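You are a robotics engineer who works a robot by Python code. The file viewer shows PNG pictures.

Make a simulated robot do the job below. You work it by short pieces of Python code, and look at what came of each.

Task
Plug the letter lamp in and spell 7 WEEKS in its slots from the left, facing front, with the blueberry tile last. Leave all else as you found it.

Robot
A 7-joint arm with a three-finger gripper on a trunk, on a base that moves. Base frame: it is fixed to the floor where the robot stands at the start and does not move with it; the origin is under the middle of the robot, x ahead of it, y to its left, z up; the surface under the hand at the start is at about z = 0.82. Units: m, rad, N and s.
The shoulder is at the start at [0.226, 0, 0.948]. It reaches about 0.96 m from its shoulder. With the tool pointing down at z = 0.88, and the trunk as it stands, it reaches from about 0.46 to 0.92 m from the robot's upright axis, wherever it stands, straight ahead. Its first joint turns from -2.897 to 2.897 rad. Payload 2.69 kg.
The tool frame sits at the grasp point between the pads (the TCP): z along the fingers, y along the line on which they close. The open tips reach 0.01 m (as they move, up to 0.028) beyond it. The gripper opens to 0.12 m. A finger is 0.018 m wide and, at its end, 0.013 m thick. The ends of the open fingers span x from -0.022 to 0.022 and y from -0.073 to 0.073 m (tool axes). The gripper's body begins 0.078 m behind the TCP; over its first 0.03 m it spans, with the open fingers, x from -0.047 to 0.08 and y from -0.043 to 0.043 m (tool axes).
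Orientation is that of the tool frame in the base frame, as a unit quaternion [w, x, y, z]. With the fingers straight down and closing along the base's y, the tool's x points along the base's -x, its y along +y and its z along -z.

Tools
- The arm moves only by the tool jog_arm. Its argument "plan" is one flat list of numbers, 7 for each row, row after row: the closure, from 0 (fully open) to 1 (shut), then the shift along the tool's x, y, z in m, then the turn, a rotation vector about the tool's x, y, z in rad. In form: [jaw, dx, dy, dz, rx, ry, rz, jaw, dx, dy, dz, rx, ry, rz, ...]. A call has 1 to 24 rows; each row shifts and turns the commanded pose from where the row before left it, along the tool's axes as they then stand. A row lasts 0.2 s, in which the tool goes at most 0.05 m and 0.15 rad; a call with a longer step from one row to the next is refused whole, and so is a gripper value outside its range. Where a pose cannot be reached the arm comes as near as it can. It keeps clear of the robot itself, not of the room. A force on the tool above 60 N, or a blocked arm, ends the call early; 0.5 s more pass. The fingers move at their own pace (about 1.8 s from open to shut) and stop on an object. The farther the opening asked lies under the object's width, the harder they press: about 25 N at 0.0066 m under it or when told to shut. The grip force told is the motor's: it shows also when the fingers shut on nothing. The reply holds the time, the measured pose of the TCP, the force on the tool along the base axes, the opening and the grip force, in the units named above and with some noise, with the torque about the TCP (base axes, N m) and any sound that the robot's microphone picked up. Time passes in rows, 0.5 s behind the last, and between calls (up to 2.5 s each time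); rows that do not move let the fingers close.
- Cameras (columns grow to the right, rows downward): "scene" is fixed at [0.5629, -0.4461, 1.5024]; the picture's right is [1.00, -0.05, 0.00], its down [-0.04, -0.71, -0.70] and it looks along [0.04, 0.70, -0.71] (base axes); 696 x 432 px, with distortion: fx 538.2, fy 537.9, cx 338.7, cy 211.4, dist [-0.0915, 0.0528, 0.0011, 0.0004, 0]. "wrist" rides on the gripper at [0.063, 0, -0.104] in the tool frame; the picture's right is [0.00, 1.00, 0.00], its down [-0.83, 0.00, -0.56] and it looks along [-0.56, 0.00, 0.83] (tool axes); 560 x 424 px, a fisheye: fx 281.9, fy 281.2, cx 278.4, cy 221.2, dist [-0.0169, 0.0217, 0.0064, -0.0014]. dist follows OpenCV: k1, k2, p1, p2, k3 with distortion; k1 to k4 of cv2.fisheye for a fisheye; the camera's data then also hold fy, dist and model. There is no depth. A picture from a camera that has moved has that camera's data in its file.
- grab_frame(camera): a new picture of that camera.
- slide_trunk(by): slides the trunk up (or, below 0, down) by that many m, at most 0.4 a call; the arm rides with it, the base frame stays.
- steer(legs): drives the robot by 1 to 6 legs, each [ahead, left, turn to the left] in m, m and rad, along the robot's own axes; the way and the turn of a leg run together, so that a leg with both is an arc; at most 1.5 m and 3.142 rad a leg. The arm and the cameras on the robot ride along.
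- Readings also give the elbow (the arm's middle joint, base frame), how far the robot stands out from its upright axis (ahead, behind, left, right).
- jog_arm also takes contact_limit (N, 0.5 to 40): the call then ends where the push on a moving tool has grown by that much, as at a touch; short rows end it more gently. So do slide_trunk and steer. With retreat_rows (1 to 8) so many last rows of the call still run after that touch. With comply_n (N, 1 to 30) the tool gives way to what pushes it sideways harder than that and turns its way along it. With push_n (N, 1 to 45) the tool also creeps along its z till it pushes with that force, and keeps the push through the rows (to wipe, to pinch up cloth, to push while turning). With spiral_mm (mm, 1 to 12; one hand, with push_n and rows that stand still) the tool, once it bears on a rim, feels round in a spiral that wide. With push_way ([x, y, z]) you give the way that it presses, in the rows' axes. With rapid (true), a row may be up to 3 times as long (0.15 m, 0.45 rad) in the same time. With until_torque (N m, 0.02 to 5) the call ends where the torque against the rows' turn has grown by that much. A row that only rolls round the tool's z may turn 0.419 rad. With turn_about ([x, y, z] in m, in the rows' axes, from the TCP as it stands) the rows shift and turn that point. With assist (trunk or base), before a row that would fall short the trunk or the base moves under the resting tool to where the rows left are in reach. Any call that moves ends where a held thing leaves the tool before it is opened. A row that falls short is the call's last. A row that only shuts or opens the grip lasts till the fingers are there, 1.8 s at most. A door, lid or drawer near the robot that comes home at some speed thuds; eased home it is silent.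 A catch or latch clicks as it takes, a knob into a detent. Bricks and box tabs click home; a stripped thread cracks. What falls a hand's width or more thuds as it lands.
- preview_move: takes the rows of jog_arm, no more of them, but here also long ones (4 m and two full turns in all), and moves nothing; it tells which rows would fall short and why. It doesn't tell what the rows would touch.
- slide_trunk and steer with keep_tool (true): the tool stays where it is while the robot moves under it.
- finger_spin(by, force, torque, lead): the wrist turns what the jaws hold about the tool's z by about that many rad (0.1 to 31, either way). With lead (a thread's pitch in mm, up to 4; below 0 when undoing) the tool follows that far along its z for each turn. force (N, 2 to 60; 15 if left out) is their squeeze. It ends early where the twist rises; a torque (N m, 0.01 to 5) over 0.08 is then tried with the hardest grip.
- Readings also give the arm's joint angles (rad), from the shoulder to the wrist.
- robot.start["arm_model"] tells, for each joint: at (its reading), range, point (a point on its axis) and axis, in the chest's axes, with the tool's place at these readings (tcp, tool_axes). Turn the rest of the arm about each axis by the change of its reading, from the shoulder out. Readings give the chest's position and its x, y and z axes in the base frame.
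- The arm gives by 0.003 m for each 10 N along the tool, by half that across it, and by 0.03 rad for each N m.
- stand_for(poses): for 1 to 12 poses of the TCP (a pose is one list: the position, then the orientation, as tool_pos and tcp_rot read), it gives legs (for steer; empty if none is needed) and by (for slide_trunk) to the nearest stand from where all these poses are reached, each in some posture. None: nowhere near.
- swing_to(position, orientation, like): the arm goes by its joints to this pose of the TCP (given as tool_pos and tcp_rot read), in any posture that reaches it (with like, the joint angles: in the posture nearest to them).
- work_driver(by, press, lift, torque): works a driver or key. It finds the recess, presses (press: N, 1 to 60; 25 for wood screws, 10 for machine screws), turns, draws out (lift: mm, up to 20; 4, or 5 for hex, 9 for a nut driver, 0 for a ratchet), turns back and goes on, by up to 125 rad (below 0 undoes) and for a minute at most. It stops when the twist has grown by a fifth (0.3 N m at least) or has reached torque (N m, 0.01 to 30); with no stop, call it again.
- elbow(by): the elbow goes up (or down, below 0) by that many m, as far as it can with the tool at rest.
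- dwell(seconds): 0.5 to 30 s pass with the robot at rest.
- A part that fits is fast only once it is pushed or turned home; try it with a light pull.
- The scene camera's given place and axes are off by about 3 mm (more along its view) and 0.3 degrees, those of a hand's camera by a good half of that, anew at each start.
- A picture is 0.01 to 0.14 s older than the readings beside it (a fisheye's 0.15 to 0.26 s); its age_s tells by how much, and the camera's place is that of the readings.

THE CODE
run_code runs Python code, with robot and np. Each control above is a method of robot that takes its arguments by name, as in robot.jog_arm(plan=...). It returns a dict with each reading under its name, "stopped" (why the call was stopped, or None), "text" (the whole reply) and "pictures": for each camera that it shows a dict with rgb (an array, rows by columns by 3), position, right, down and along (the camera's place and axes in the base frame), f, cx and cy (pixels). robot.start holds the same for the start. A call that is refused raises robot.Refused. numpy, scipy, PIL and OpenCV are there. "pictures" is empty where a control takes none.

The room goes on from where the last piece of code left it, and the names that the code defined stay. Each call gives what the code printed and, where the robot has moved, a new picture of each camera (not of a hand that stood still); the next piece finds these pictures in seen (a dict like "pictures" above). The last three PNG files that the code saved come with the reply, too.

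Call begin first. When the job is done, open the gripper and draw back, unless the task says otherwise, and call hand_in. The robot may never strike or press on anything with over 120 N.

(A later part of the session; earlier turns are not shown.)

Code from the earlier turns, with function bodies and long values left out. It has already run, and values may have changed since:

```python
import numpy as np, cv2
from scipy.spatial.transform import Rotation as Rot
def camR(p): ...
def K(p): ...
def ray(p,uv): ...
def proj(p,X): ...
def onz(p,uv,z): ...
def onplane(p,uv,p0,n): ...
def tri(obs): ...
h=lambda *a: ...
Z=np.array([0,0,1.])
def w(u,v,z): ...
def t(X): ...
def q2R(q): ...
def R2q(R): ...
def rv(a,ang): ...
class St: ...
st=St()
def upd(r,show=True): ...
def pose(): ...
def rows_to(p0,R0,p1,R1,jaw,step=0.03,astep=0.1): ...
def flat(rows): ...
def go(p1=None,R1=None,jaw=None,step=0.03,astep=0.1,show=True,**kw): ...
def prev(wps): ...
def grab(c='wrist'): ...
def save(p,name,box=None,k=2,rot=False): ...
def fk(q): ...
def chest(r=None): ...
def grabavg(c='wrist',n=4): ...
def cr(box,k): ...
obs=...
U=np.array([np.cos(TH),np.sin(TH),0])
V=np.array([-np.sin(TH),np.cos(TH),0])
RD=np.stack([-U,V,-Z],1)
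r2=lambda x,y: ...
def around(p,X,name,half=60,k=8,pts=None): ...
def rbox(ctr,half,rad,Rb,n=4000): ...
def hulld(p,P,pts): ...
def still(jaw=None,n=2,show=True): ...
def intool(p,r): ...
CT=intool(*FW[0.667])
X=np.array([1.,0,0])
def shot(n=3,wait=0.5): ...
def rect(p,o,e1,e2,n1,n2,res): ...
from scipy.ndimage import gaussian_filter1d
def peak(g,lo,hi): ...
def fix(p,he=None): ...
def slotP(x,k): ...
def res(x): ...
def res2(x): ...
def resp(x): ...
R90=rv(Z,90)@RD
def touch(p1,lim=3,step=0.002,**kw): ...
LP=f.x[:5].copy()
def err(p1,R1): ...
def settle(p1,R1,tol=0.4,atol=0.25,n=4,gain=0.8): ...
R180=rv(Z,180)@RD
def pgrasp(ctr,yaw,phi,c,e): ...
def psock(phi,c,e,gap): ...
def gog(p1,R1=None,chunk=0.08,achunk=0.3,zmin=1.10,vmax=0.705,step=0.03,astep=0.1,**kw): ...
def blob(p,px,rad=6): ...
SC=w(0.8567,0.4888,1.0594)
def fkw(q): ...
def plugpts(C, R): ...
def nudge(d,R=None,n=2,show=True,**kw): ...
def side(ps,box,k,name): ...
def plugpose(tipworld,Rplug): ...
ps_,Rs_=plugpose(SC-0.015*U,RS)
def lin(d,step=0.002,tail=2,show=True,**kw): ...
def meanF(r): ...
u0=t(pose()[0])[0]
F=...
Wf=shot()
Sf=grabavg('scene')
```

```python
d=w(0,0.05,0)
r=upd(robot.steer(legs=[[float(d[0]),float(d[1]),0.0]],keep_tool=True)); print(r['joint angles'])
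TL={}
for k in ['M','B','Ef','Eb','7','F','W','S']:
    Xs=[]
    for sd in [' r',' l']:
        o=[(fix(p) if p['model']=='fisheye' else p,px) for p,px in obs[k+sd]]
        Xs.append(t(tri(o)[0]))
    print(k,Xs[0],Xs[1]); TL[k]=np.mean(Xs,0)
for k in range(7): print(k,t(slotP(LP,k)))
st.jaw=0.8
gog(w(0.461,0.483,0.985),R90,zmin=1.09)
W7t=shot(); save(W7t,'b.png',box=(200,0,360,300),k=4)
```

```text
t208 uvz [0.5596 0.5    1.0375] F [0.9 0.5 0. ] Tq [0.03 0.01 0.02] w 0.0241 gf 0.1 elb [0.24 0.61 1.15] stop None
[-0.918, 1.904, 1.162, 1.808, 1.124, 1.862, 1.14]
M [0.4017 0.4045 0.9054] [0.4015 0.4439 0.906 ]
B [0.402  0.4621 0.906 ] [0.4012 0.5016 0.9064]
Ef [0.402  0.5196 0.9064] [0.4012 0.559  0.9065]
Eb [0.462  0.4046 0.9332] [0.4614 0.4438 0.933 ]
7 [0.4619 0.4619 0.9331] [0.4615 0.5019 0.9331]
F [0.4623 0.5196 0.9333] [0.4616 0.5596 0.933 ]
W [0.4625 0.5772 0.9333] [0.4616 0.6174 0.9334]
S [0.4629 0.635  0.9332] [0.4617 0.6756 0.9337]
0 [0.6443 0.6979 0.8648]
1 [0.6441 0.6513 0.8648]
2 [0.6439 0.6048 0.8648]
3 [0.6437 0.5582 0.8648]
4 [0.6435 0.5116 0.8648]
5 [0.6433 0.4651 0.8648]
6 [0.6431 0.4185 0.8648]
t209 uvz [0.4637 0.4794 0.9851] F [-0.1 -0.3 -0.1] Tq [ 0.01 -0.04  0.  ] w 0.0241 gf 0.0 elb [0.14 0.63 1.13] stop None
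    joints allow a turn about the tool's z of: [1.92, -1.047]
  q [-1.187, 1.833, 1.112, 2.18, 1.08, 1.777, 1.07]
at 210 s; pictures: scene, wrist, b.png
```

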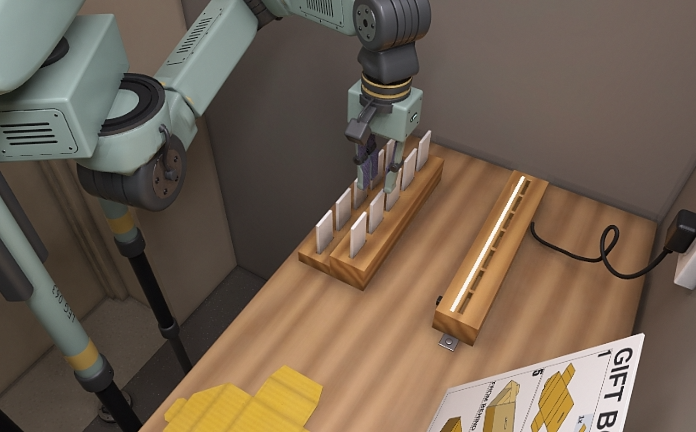

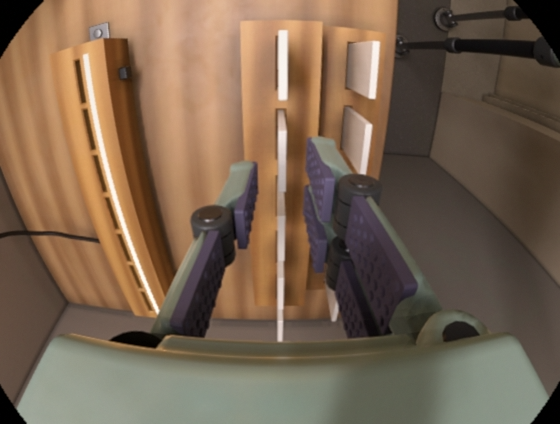

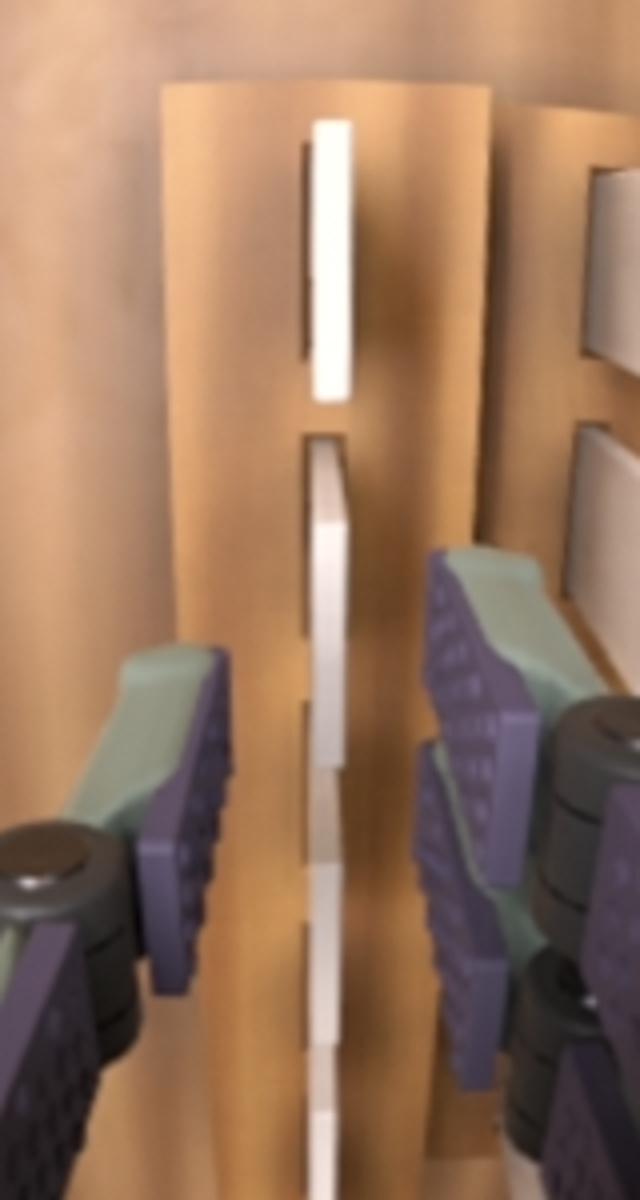

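```python
k4=cr((200,0),4); pf=fix(W7t)
print(t(onz(pf,[k4(329,521),k4(327,767),k4(333,121),k4(332,400),k4(311,600),k4(347,600)],0.9335)))
print('slot',t(onz(pf,[k4(303,435),k4(346,435),k4(303,637)],0.869)))
st.c=None
def jog(rows,show=True,**kw):
    if st.c is None: st.c=pose()
    p,R=st.c
    r=robot.jog_arm(plan=flat(rows),**kw); upd(r,show)
    pm,Rm_=pose()
    if r['stopped'] or 'out of reach' in r['text']: st.c=(pm,Rm_); return r
    for row in rows:
        p=p+R@np.array(row[1:4]); R=R@Rot.from_rotvec(row[4:7]).as_matrix()
    if np.linalg.norm(t(r['wrist_force']))<3:
        g_=0.3; p=p+g_*(pm-p); R=R@Rot.from_rotvec(g_*Rot.from_matrix(R.T@Rm_).as_rotvec()).as_matrix()
    st.c=(p,R); return r
def mv(p1,R1=None,step=0.03,astep=0.1,tail=1,show=True,**kw):
    if st.c is None: st.c=pose()
    p0,R0=st.c; R1=R90 if R1 is None else R1
    rows=rows_to(p0,R0,np.array(p1),R1,st.jaw,step,astep)+[[st.jaw,0,0,0,0,0,0]]*tail
    r=jog(rows,False,**kw)
    e,ae=err(np.array(p1),R1)
    if show: print('t%.0f'%r['time'],'at',t(r['tool_pos']),'err',np.round(e,1),np.round(ae,2),'F',np.round(meanF(r) if 'mean force' in r else t(r['wrist_force']),1),'w',r['grip_width'],'elb',np.round(t(r['elbow']),2),r['stopped'] and 'STOP '+r['stopped'][:70] or '',[l for l in r['text'].split('\n') if 'heard' in l or 'reach' in l] or '')
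    if t(r['elbow'])[2]<1.05 or t(r['elbow'])[1]>0.71: raise RuntimeError('elbow')
    return r
def grip(j,n=2):
    st.jaw=j; r=jog([[j,0,0,0,0,0,0]]*n,False); print('  grip',r['grip_width'],r['grasp_force'],np.round(meanF(r),1),np.round(t(r['ft_torque']),2)); return r
mv(w(0.4617,0.482,0.975),step=0.005)
mv(w(0.4617,0.482,0.9335),step=0.004,contact_limit=4)
Wt=shot(); save(Wt,'b.png',box=(220,60,340,300),k=4)
```

```text
[[0.4636 0.4608 0.9335]
 [0.4636 0.5004 0.9335]
 [0.4633 0.4042 0.9335]
 [0.4632 0.4431 0.9335]
 [0.4661 0.4728 0.9335]
 [0.4609 0.4728 0.9335]]
slot [[0.4674 0.4604 0.869 ]
 [0.459  0.4604 0.869 ]
 [0.4675 0.5034 0.869 ]]
t211 at [0.4609 0.4822 0.9758] err [ 0.8 -0.2 -0.8] [-0.32 -0.35 -0.31] F [-0.1 -0.3 -0.4] w 0.0241 elb [0.14 0.63 1.13]  
t213 at [0.4598 0.4816 0.9322] err [1.9 0.4 1.3] [-0.32 -0.35 -0.15] F [ 0.3 -0.1  0.5] w 0.0241 elb [0.14 0.63 1.11]
at 214 s; pictures: scene, wrist, b.png
```

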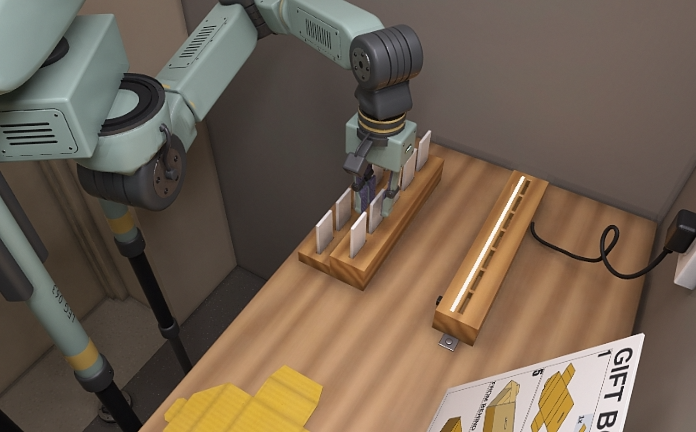

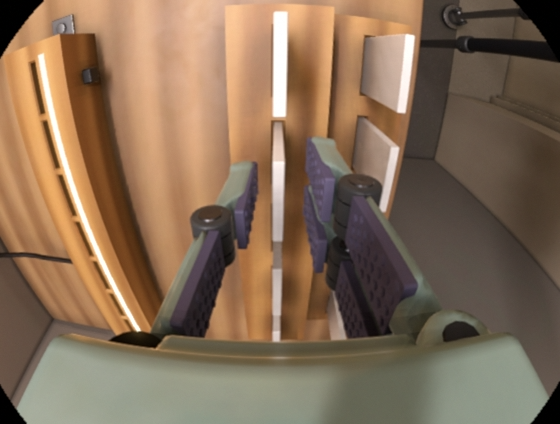

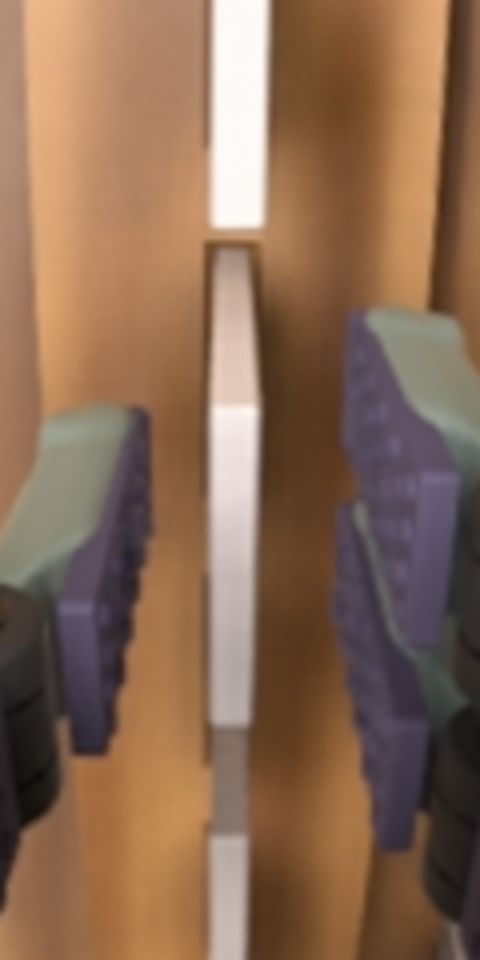

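```python
from scipy.ndimage import map_coordinates
CTf=fix(CT)
def sample(p,cam,P,ch=2):
    q=proj(cam,P); return map_coordinates(p['rgb'][...,ch].astype(float),[q[:,1],q[:,0]],order=3,mode='nearest')
def tiletop(p,zt=0.0):
    # tile top in the tool frame, lying in the plane z=zt: y at two places, x of near and far end
    ys=np.arange(-0.008,0.008,0.0001); out=[]
    for x in [0.012,-0.012]:
        pr=np.mean([sample(p,CTf,np.c_[np.full(len(ys),x+dx),ys,np.full(len(ys),zt)]) for dx in np.linspace(-0.003,0.003,7)],0)
        g=gaussian_filter1d(pr,2,order=1); a_=peak(g,3,len(g)-45); b_=peak(-g,int(a_)+35,min(int(a_)+65,len(g)-2))
        out.append((ys[0]+(a_+b_)/2*0.0001,(b_-a_)*0.0001))
    yc=(out[0][0]+out[1][0])/2
    xs=np.arange(-0.03,0.03,0.0001)
    pr=np.mean([sample(p,CTf,np.c_[xs,np.full(len(xs),yc+dy),np.full(len(xs),zt)]) for dy in np.linspace(-0.0012,0.0012,5)],0)
    g=gaussian_filter1d(pr,3,order=1); xf=xs[0]+peak(g,50,150)*0.0001; xn=xs[0]+peak(-g,450,550)*0.0001
    print('  tile top: y',np.round(np.array(out).ravel()*1000,2),'x near,far',round(xn*1000,2),round(xf*1000,2),'len',round((xn-xf)*1000,2))
    return yc,(xn+xf)/2,xn-xf,np.degrees((out[0][0]-out[1][0])/0.024)
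print(tiletop(Wt,-0.0013))
mv(w(0.4627,0.4812,0.9335),step=0.002,tail=2)
Wt=shot(); print(tiletop(Wt,Wt['tp'][2]-0.9335))
```

```text
tile top: y [-1.4   4.9  -1.61  4.75] x near,far 21.11 -18.25 len 39.36
(np.float64(-0.001500484688084433), np.float64(0.0014288190042665329), np.float64(0.03935844387238283), np.float64(0.5021885776119556))
t215 at [0.4622 0.4809 0.9331] err [0.5 0.3 0.4] [-0.3   0.42 -0.15] F [ 0.3  0.3 -0.1] w 0.0241 elb [0.13 0.63 1.1 ]  
  tile top: y [-0.66  4.81 -0.81  4.78] x near,far 19.68 -19.73 len 39.41
(np.float64(-0.0007374656818808479), np.float64(-2.3039414078314044e-05), np.float64(0.03941313413541313), np.float64(0.3473688073206795))
at 215 s; pictures: scene, wrist
```

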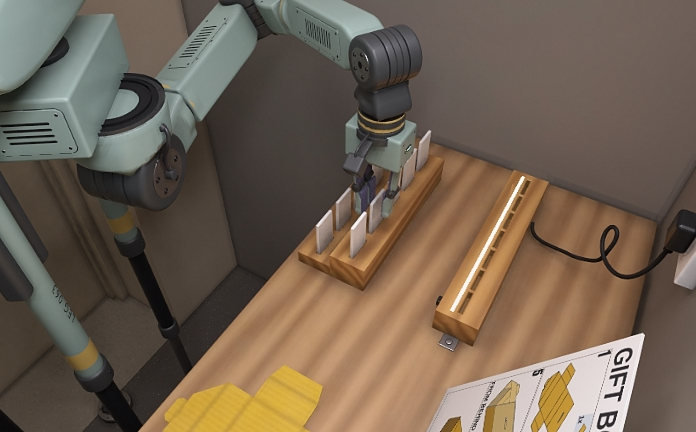

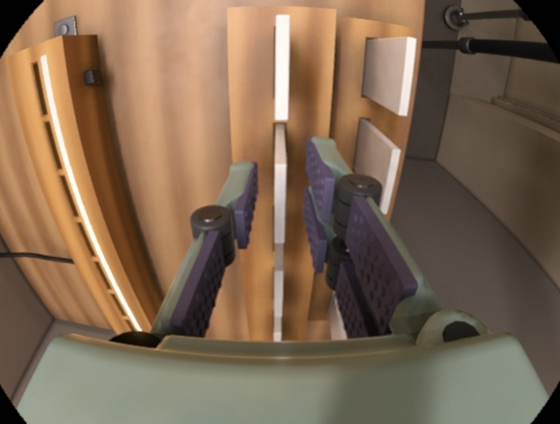

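```python
grip(0.92,1); grip(1.0,3)
Wq=shot(); pg7=pose()
mv(w(0.4627,0.4812,0.965),step=0.003,contact_limit=6,tail=3)
Wu=shot(); side([Wq,Wu],(240,80,320,260),6,'b.png'); save(grabavg('scene'),'a.png',box=(290,100,460,300),k=5)
```

```text
grip 0.0099 0.1 [-0.2  0.2  0.1] [ 0.03 -0.01  0.03]
  grip 0.0052 23.5 [-0.1  0.2 -0. ] [-0.04 -0.01  0.05]
t221 at [0.463  0.4818 0.9669] err [-0.3 -0.6 -1.9] [-0.2   0.11 -0.2 ] F [-0.   0.3 -0. ] w 0.0052 elb [0.14 0.63 1.12]
at 221 s; pictures: scene, wrist, b.png, a.png
```

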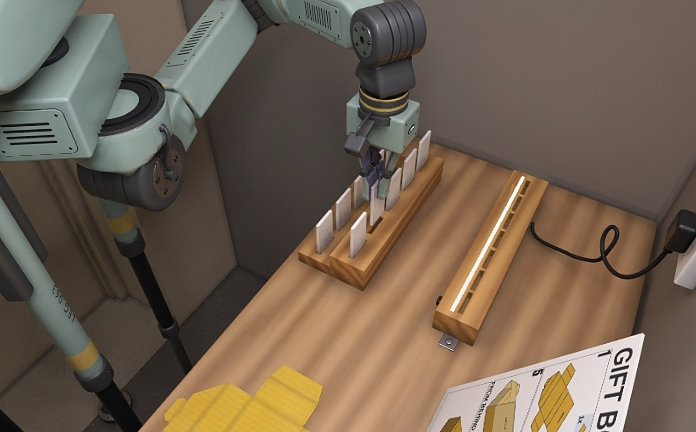

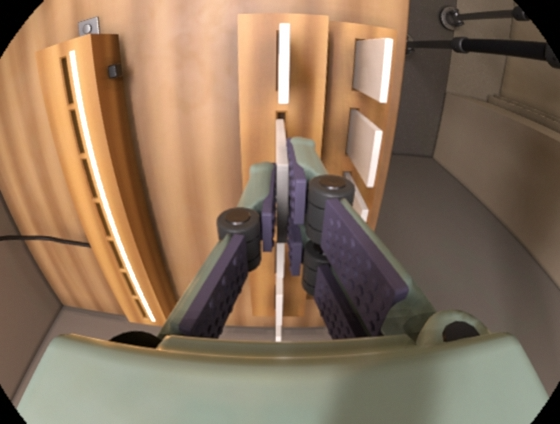

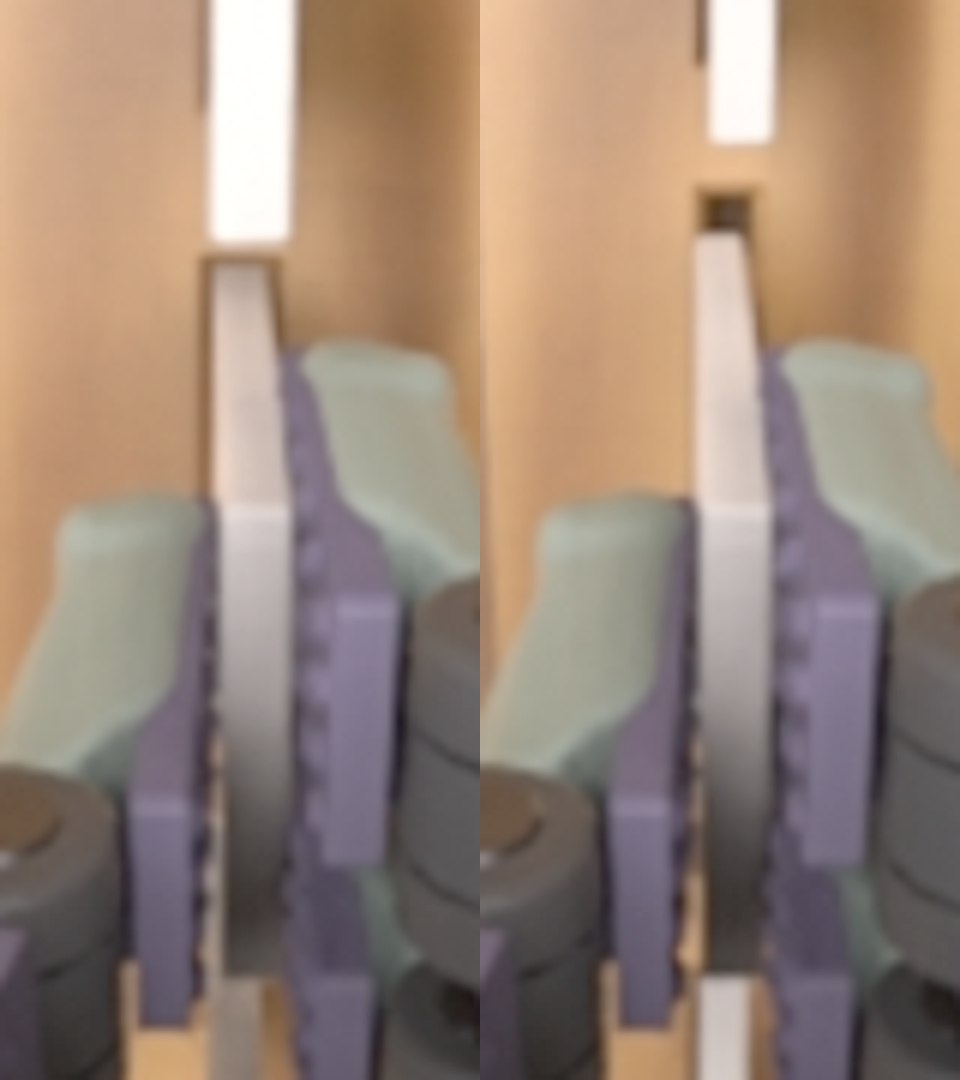

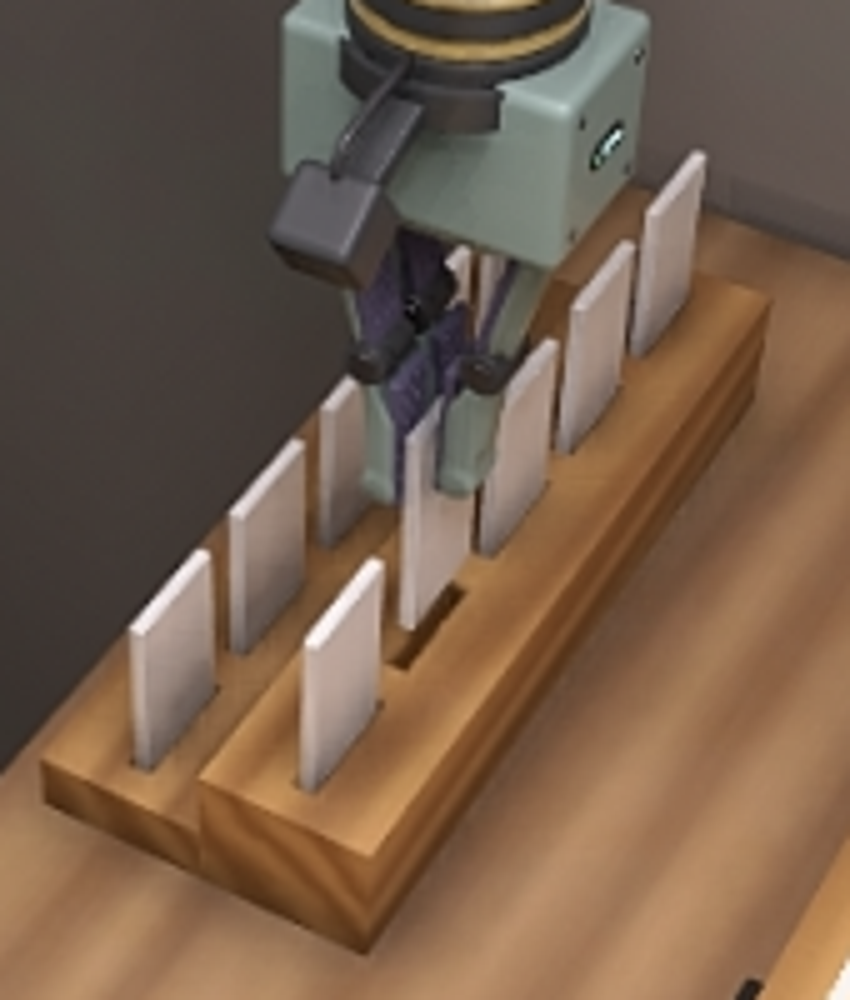

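```python
print('bottom',onplane(CTf,(279.5,118.3),[0.0198,0,0],X), 'top near',onplane(CTf,(281.6,80+507/6-.5),[0,0,0],Z),'top far',onplane(CTf,(282,80+975/6-.5),[0,0,0],Z))
Sx=grabavg('scene'); sx=cr((290,100),5)
print('scene',t(onplane(Sx,[sx(413,437),sx(409,628),sx(315,648),sx(311,790)],w(0.4635,0,0),U)))
mv(w(0.463,0.482,1.01))
mv(w(0.56,0.58,1.02)); mv(w(0.6443,0.6979,1.0)); print(st.r['joint angles'])
mv(w(0.6443,0.6979,0.955),step=0.005,tail=2,contact_limit=3)
Wv=shot(); save(Wv,'b.png',box=(240,70,320,190),k=8); save(grabavg('scene'),'a.png',box=(470,100,590,250),k=6)
```

```text
bottom [[ 0.0198 -0.0005  0.0778]] top near [[0.0193 0.     0.    ]] top far [[-0.0199  0.0006 -0.    ]]
scene [[0.4635 0.4601 0.9715]
 [0.4635 0.4654 0.8855]
 [0.4635 0.4047 0.9328]
 [0.4635 0.4046 0.869 ]]
t222 at [0.4629 0.4801 1.0088] err [0.1 1.9 1.2] [-0.01 -0.26  0.21] F [-0.1  0.5  0.8] w 0.0052 elb [0.15 0.62 1.14]  
t224 at [0.5586 0.5795 1.0209] err [ 1.4  0.5 -0.9] [-0.2   0.11 -0.15] F [0.9 0.3 0.1] w 0.0052 elb [0.22 0.62 1.14]  
t225 at [0.6411 0.698  0.9983] err [ 3.2 -0.1  1.7] [-0.15  0.21 -0.15] F [ 0.1 -0.5  0.2] w 0.0052 elb [0.31 0.61 1.13]  
[-0.716, 1.845, 1.389, 1.096, 1.407, 1.852, 1.737]
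t228 at [0.6466 0.697  0.9555] err [-2.3  0.9 -0.5] [-0.21 -0.15  0.21] F [ 0.2 -0.  -0.9] w 0.0052 elb [0.3  0.61 1.1 ]
at 228 s; pictures: scene, wrist, b.png, a.png
```

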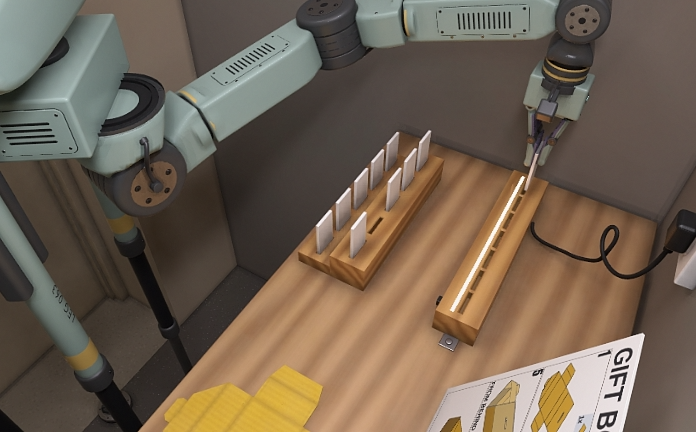

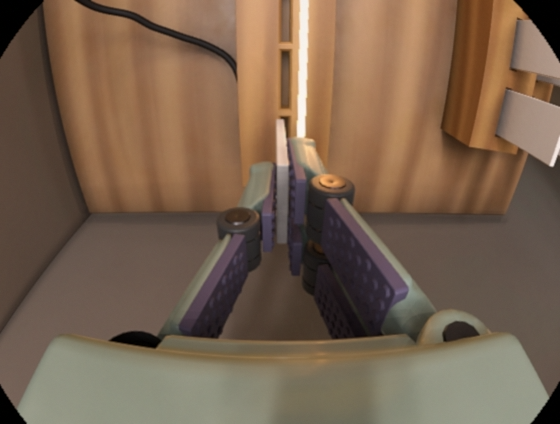

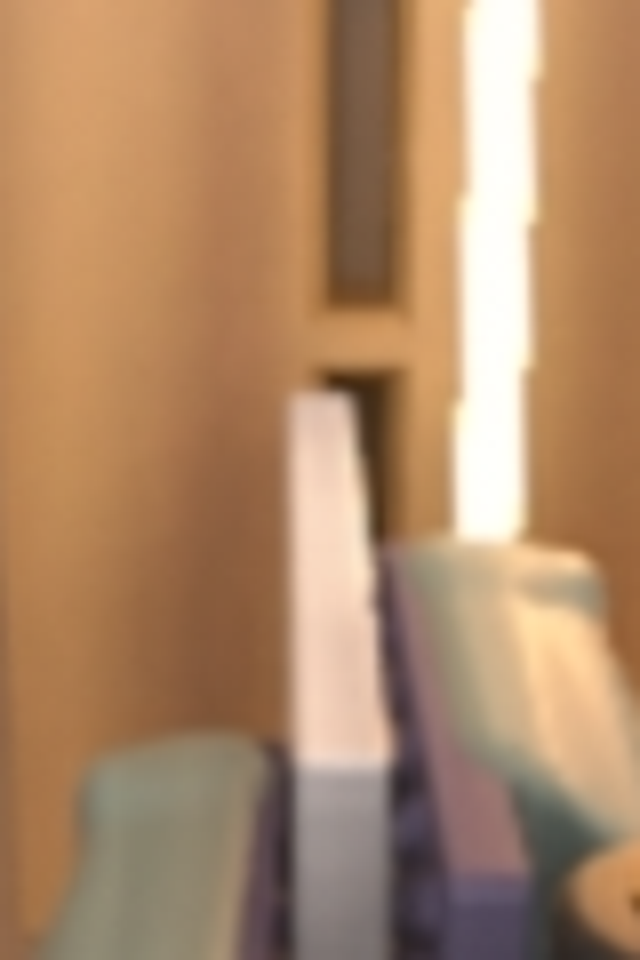

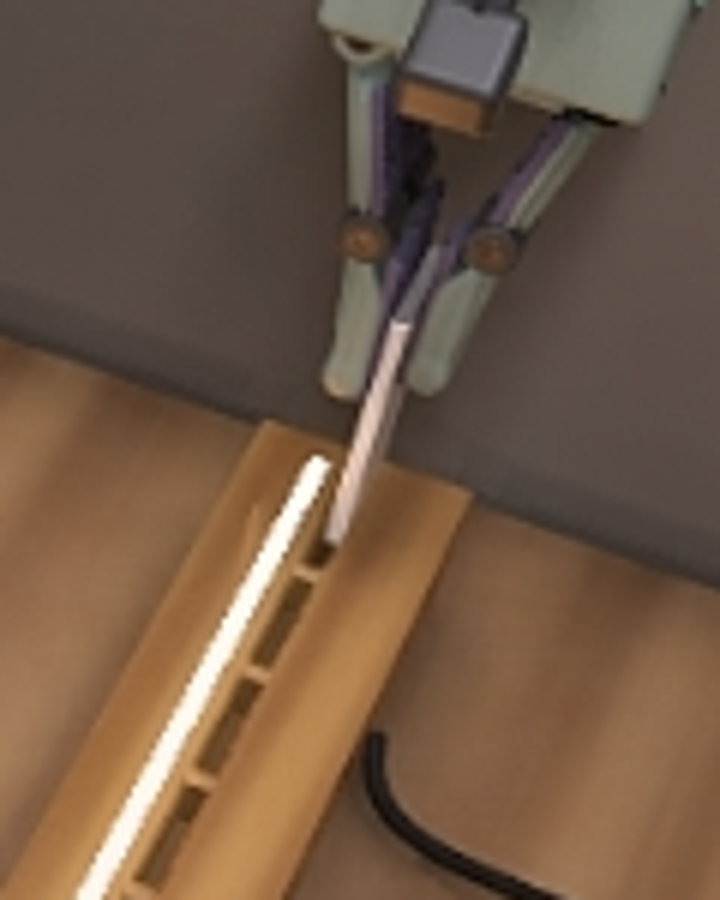

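```python
TLEN=0.079
def tilefoot(p):
    # near bottom corner of the held tile (tool frame), from the blue channel
    ys=np.arange(-0.006,0.006,0.0001)
    pr=np.mean([sample(p,CTf,np.c_[np.full(len(ys),0.0197),ys,np.full(len(ys),z)]) for z in np.linspace(0.058,0.068,6)],0)
    g=gaussian_filter1d(pr,2,order=1); a_=peak(g,10,60); b_=peak(-g,int(a_)+35,min(int(a_)+65,len(g)-2)); yc=ys[0]+(a_+b_)/2*0.0001
    xs=np.arange(0.014,0.026,0.0001)
    pr=np.mean([sample(p,CTf,np.c_[xs,np.full(len(xs),yc+dy),np.full(len(xs),TLEN)]) for dy in np.linspace(-0.001,0.001,5)],0)
    g=gaussian_filter1d(pr,2,order=1); xn=xs[0]+peak(-g,5,len(g)-5)*0.0001
    return xn-0.0197,yc,(b_-a_)*0.0001
def slotmeas(p,k):
    zl=p['tp'][2]-0.8648
    g0=p['tR'].T@(slotP(LP,k)-p['tp'])       # guess, tool frame
    ys=g0[1]+np.arange(-0.007,0.007,0.0001); yy=[]
    for x in [0.032,0.06]:
        pr=np.mean([sample(p,CTf,np.c_[np.full(len(ys),g0[0]+x+dx),ys,np.full(len(ys),zl)],0) for dx in np.linspace(-0.003,0.003,7)],0)
        g=gaussian_filter1d(pr,2,order=1); a_=peak(-g,10,60); b_=peak(g,int(a_)+55,min(int(a_)+85,len(g)-2)); yy.append((ys[0]+(a_+b_)/2*0.0001,(b_-a_)*0.0001))
    yaw=(yy[1][0]-yy[0][0])/0.028
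    xs=g0[0]+np.arange(0.020,0.032,0.0001)
    pr=np.mean([sample(p,CTf,np.c_[xs,np.full(len(xs),yy[0][0]+dy),np.full(len(xs),zl)],0) for dy in np.linspace(-0.0015,0.0015,5)],0)
    g=gaussian_filter1d(pr,2,order=1); xe=xs[0]+peak(-g,25,len(g)-25)*0.0001     # far end of the next slot
    return xe-(0.0468-0.0210),yy[0][0]-0.012*yaw,np.degrees(yaw),yy[0][1],yy[1][1],g0
def offs(p,k):
    tx,ty,tw=tilefoot(p); sx_,sy,yaw,w1,w2,g0=slotmeas(p,k)
    d=p['tR']@np.array([sx_-tx,sy-ty,0])
    print('  tile',np.round(np.array([tx,ty,tw])*1000,2),'slot',np.round(np.array([sx_,sy,w1,w2])*1000,2),'yaw',round(yaw,2),'guess',np.round(g0[:2]*1000,2),'-> move uv',np.round(t(d)[:2]*1000,2),'z',round(p['tp'][2],4))
    d[2]=0; return d
def rel(d,step=0.002,tail=2,**kw):
    return mv(st.c[0]+np.array(d),st.c[1],step=step,tail=tail,**kw)
d=offs(Wv,0)
rel(d-0.007*Z); Wv=shot(); d=offs(Wv,0); save(Wv,'b.png',box=(240,70,320,190),k=8)
```

```text
tile [-0.33 -0.32  4.99] slot [-1.68  3.83  7.12  5.78] yaw -1.26 guess [-0.73  2.11] -> move uv [-4.15  1.36] z 0.9555
t230 at [0.6427 0.6989 0.9471] err [-1.8  0.1  1.1] [ 0.01 -0.06  0.14] F [-0.3 -0.2 -0.6] w 0.0052 elb [0.3  0.62 1.1 ]  
  tile [-0.29 -0.51  4.93] slot [ 0.39 -0.69  6.79  6.89] yaw 0.52 guess [ 1.16 -1.84] -> move uv [ 0.18 -0.68] z 0.9472
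at 230 s; pictures: scene, wrist, b.png
```

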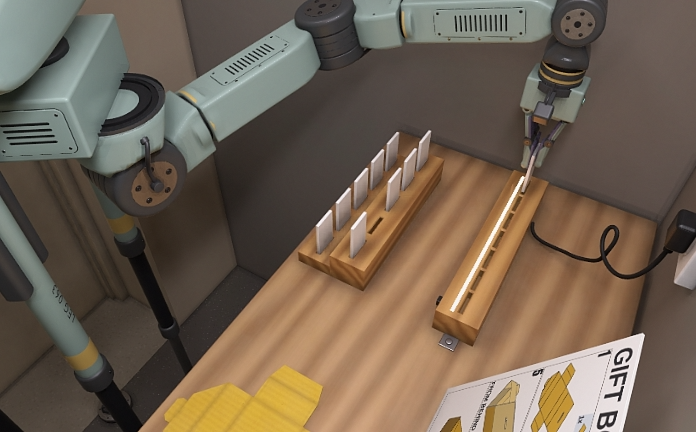

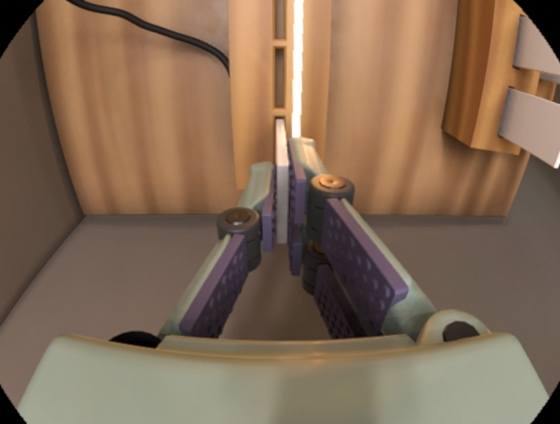

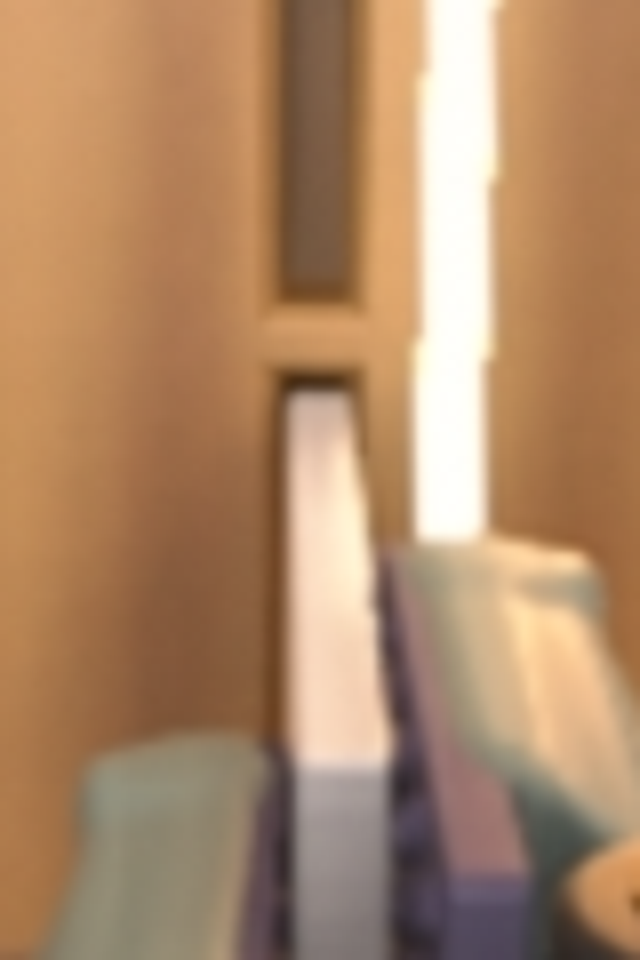

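```python
r=rel(-0.008*Z-0.0003*V,step=0.001,tail=3,contact_limit=3)
if not r['stopped']:
    r=rel(-0.018*Z,step=0.001,tail=3,contact_limit=3)
r=jog([[st.jaw,0,0,0,0,0,0]]*4); print(meanF(r))
Wv2=shot(); side([Wv,Wv2],(240,70,320,260),6,'b.png'); save(grabavg('scene'),'a.png',box=(470,100,590,250),k=6)
```

```text
t232 at [0.6411 0.6995 0.9448] err [ 0.3 -0.8 -5. ] [-0.09  0.01  0.1 ] F [-0.1 -0.3  0.7] w 0.0052 elb [0.3  0.61 1.1 ] STOP stopped in row 8: the force on the tool changed by as much as was aske 
t233 uvz [0.6411 0.6995 0.9448] F [ 0.4 -0.3  0.1] Tq [ 0.03 -0.06  0.02] w 0.0052 gf 24.0 elb [0.3  0.61 1.1 ] stop None
    mean force: [0.48, -0.09, 0.16] | joints allow a turn about the tool's z of: [1.222, -4.887]
[0.4479 0.1946 0.16  ]
at 233 s; pictures: scene, wrist, b.png, a.png
```

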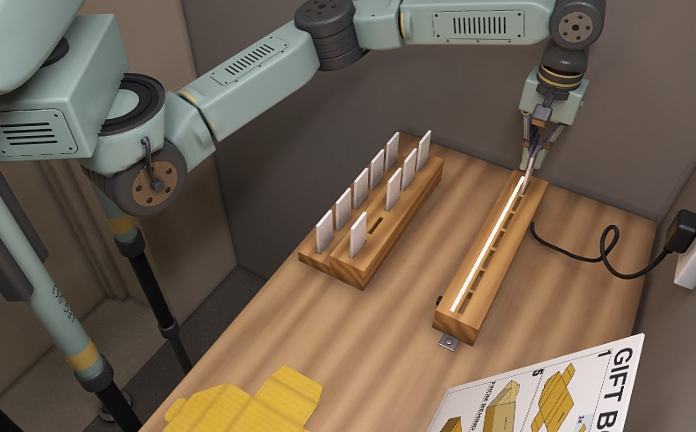

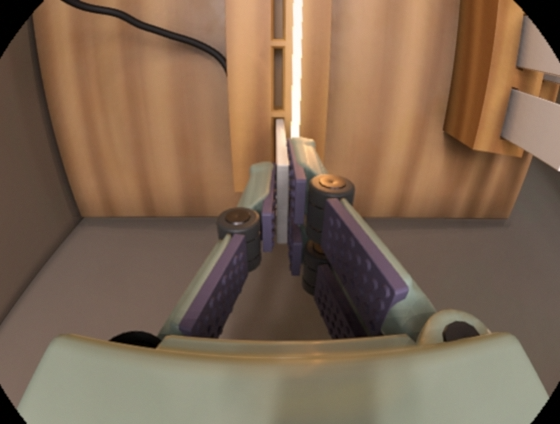

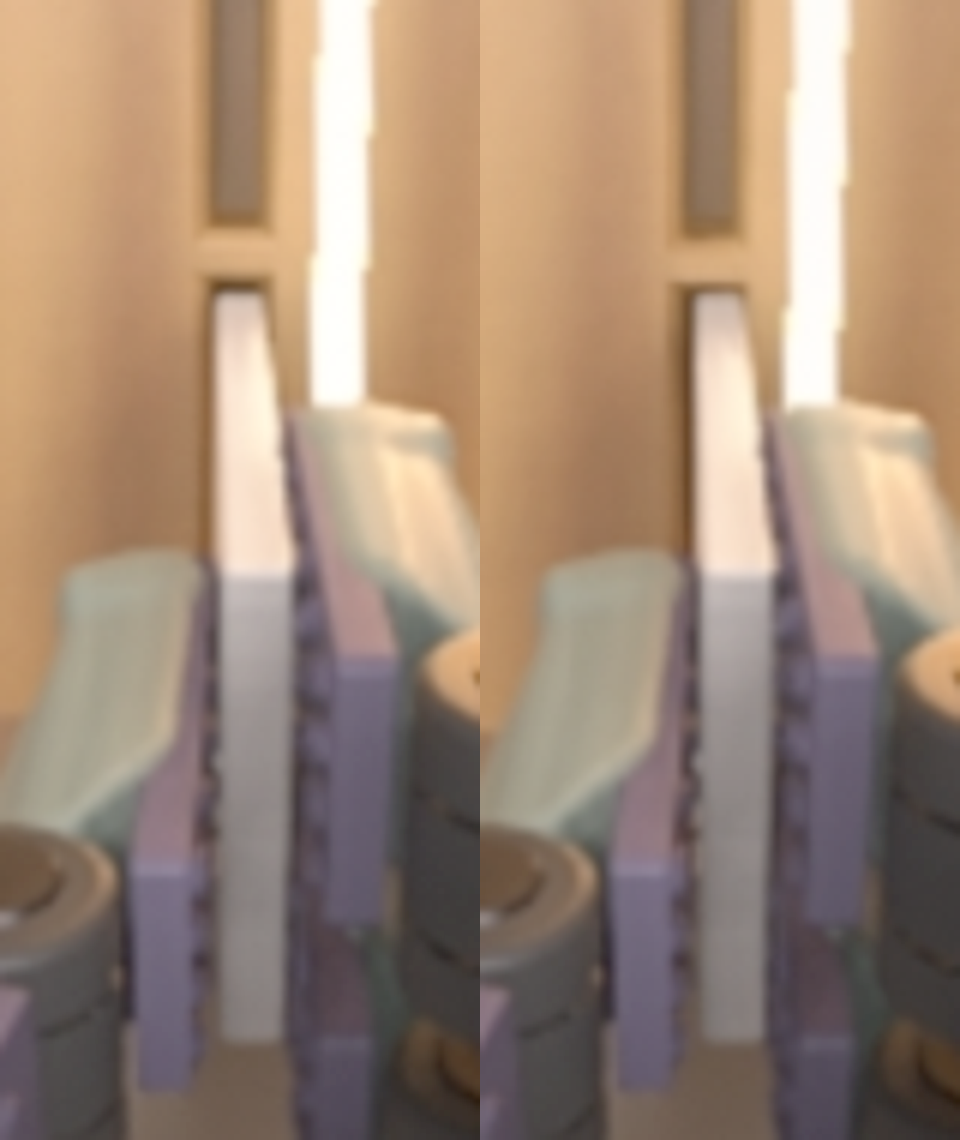

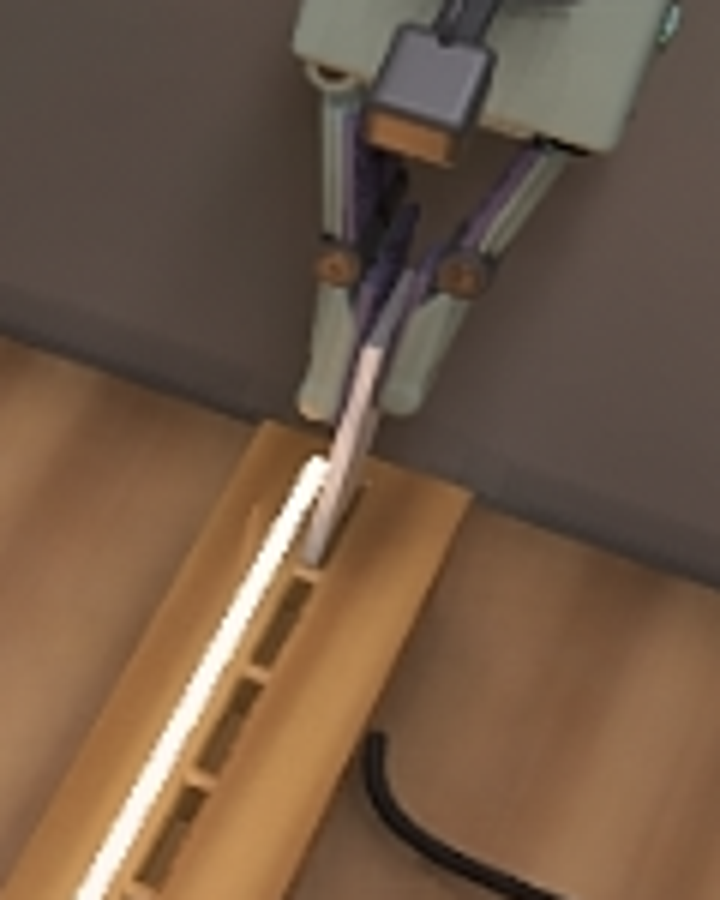

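```python
TLEN=0.080
d=offs(Wv2,0)
rel(0.001*Z,tail=0,show=False); rel(d+0.0003*V)
Wv=shot(); d=offs(Wv,0)
```

```text
tile [-0.6  -0.53  5.01] slot [-0.45 -1.54  6.26  5.53] yaw -0.23 guess [ 1.75 -3.4 ] -> move uv [ 1.   -0.15] z 0.9448
t235 at [0.6417 0.6999 0.9431] err [ 0.2 -0.5  2.1] [ 0.07 -0.04 -0.  ] F [-0.2 -0.6 -0.4] w 0.0052 elb [0.3  0.62 1.1 ]  
  tile [-0.61 -0.54  4.93] slot [ 0.63 -0.03  7.1   5.48] yaw -1.36 guess [ 2.11 -2.73] -> move uv [-0.51 -1.24] z 0.9431
at 235 s; pictures: scene, wrist
```

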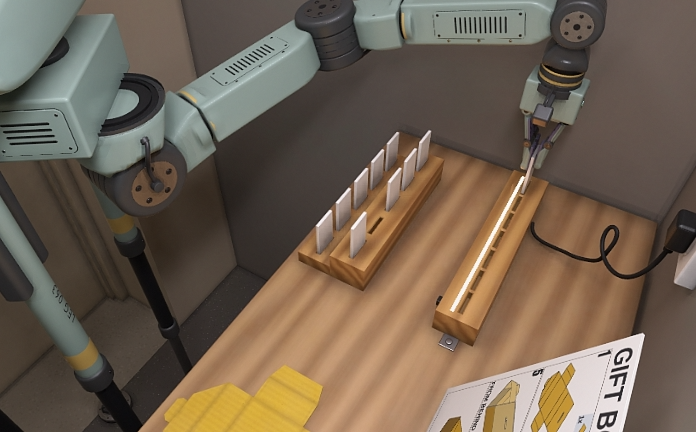

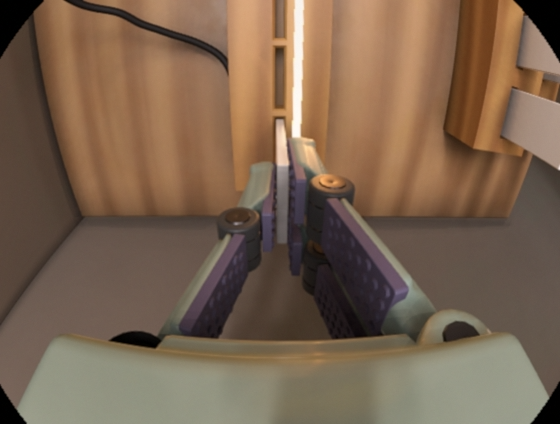

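```python
r=rel(-0.006*Z-0.0005*V,step=0.001,tail=3,contact_limit=4)
if not r['stopped']:
    r=rel(-0.018*Z,step=0.001,tail=3,contact_limit=4)
r=jog([[st.jaw,0,0,0,0,0,0]]*4); print(meanF(r))
Wv2=shot(); side([Wv,Wv2],(240,70,320,260),6,'b.png'); save(grabavg('scene'),'a.png',box=(470,100,590,250),k=6)
```

```text
t237 at [0.6426 0.699  0.9406] err [-0.7  0.  -2. ] [0.1  0.07 0.  ] F [1.5 0.5 0.2] w 0.0052 elb [0.3  0.61 1.1 ]  
t240 at [0.6423 0.701  0.9279] err [-0.2 -2.  -6.7] [ 0.02 -0.05 -0.  ] F [-0.   0.2  0.4] w 0.0052 elb [0.3  0.62 1.09] STOP stopped in row 12: the force on the tool changed by as much as was ask 
t241 uvz [0.6423 0.701  0.9279] F [0.2 0.2 0.3] Tq [ 0.03 -0.03  0.01] w 0.0052 gf 23.7 elb [0.3  0.62 1.09] stop None
    mean force: [0.58, 0.17, 0.18] | joints allow a turn about the tool's z of: [1.222, -4.712]
[0.385  0.4659 0.18  ]
at 242 s; pictures: scene, wrist, b.png, a.png
```

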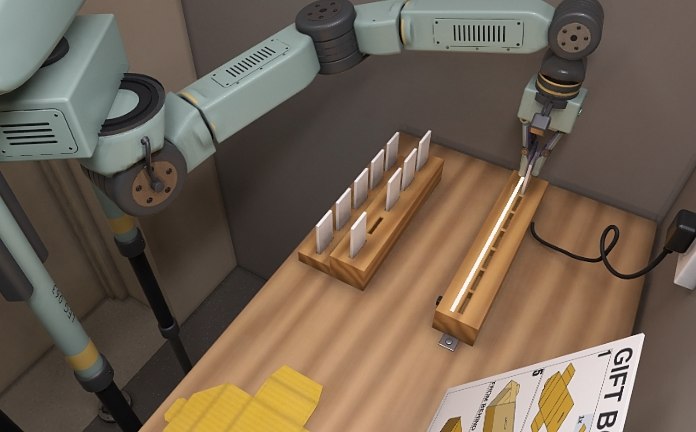

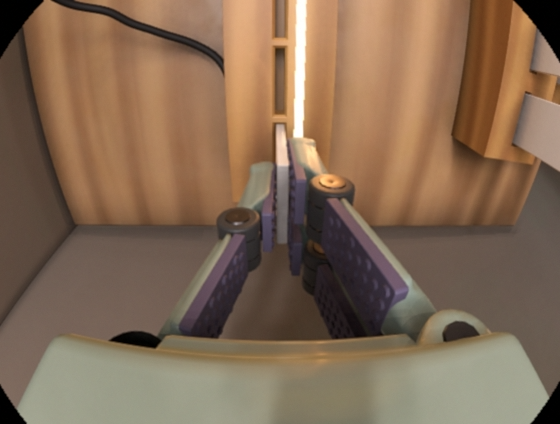

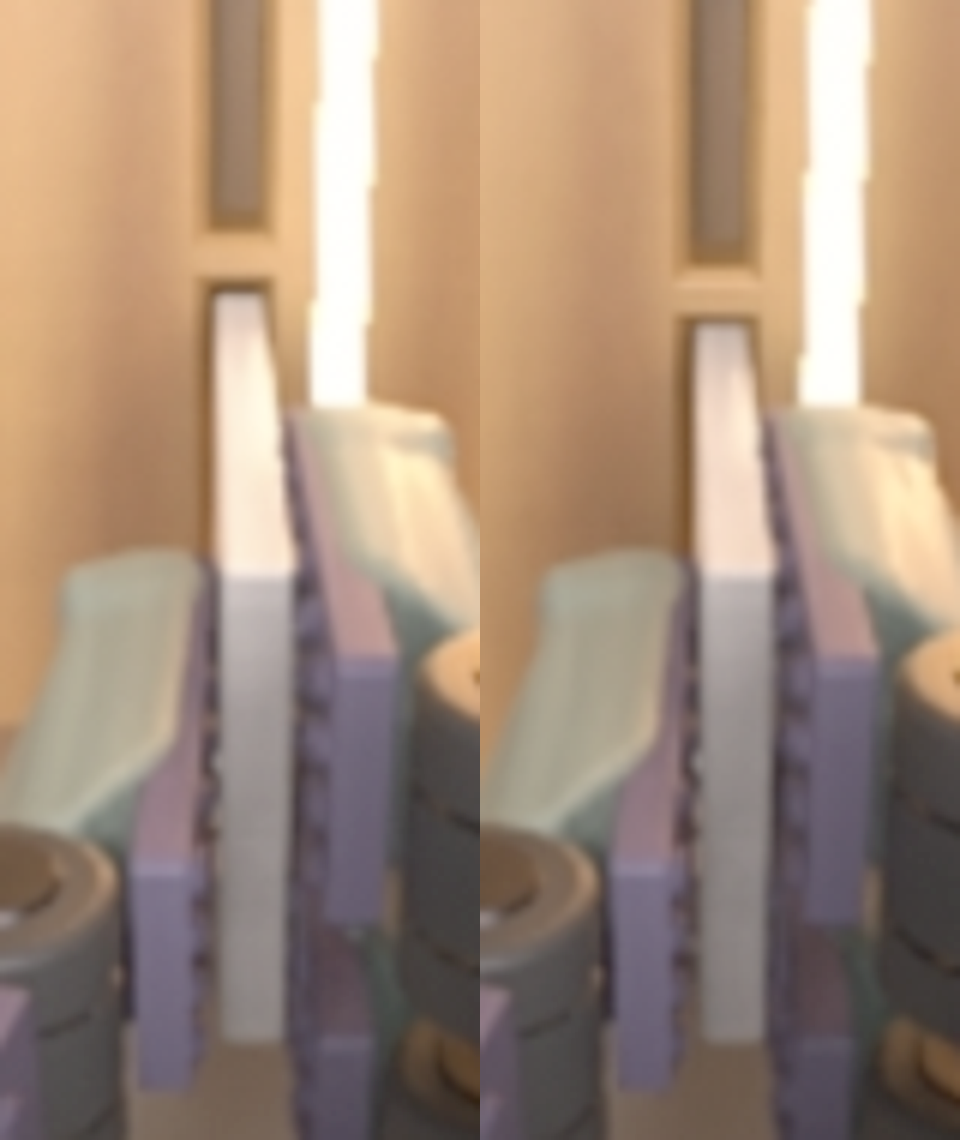

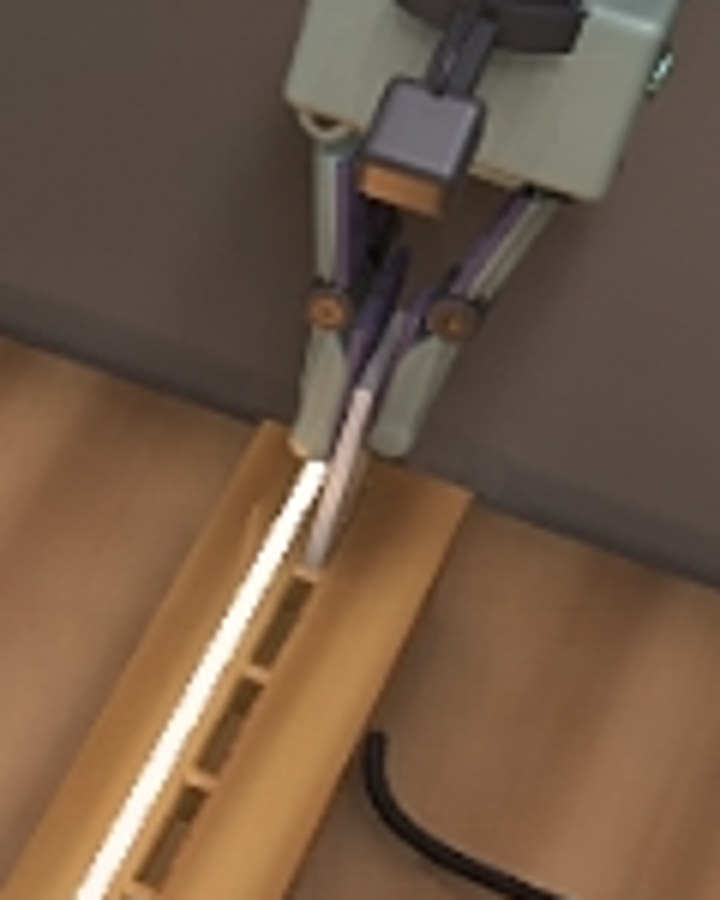

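```python
r=rel(-0.003*Z,step=0.001,tail=4)
r=rel(0.0025*Z,step=0.001,tail=3)
grip(0.82,2)
Wr=shot()
mv(st.c[0]+0.06*Z,step=0.006,contact_limit=3)
save(grabavg('scene'),'a.png',box=(470,100,590,250),k=6); save(Wr,'b.png',box=(240,70,320,260),k=5)
```

```text
t243 at [0.6425 0.7007 0.9278] err [-0.2  0.3 -2.9] [-0.26  0.01  0.  ] F [-0.9  1.9  5.6] w 0.0052 elb [0.3  0.62 1.09]  
t244 at [0.6426 0.7009 0.9278] err [-0.3  0.1 -0.4] [-0.11 -0.2  -0.1 ] F [-0.4  0.8  0.4] w 0.0052 elb [0.3  0.62 1.09]  
  grip 0.022 0.0 [0.2 0.1 0. ] [-0.01  0.02 -0.01]
t249 at [0.6425 0.6985 0.9889] err [ 0.1  1.6 -0.8] [-0.11 -0.2   0.11] F [ 0.1 -0.4  0.7] w 0.022 elb [0.31 0.6  1.12]
at 249 s; pictures: scene, wrist, a.png, b.png
```

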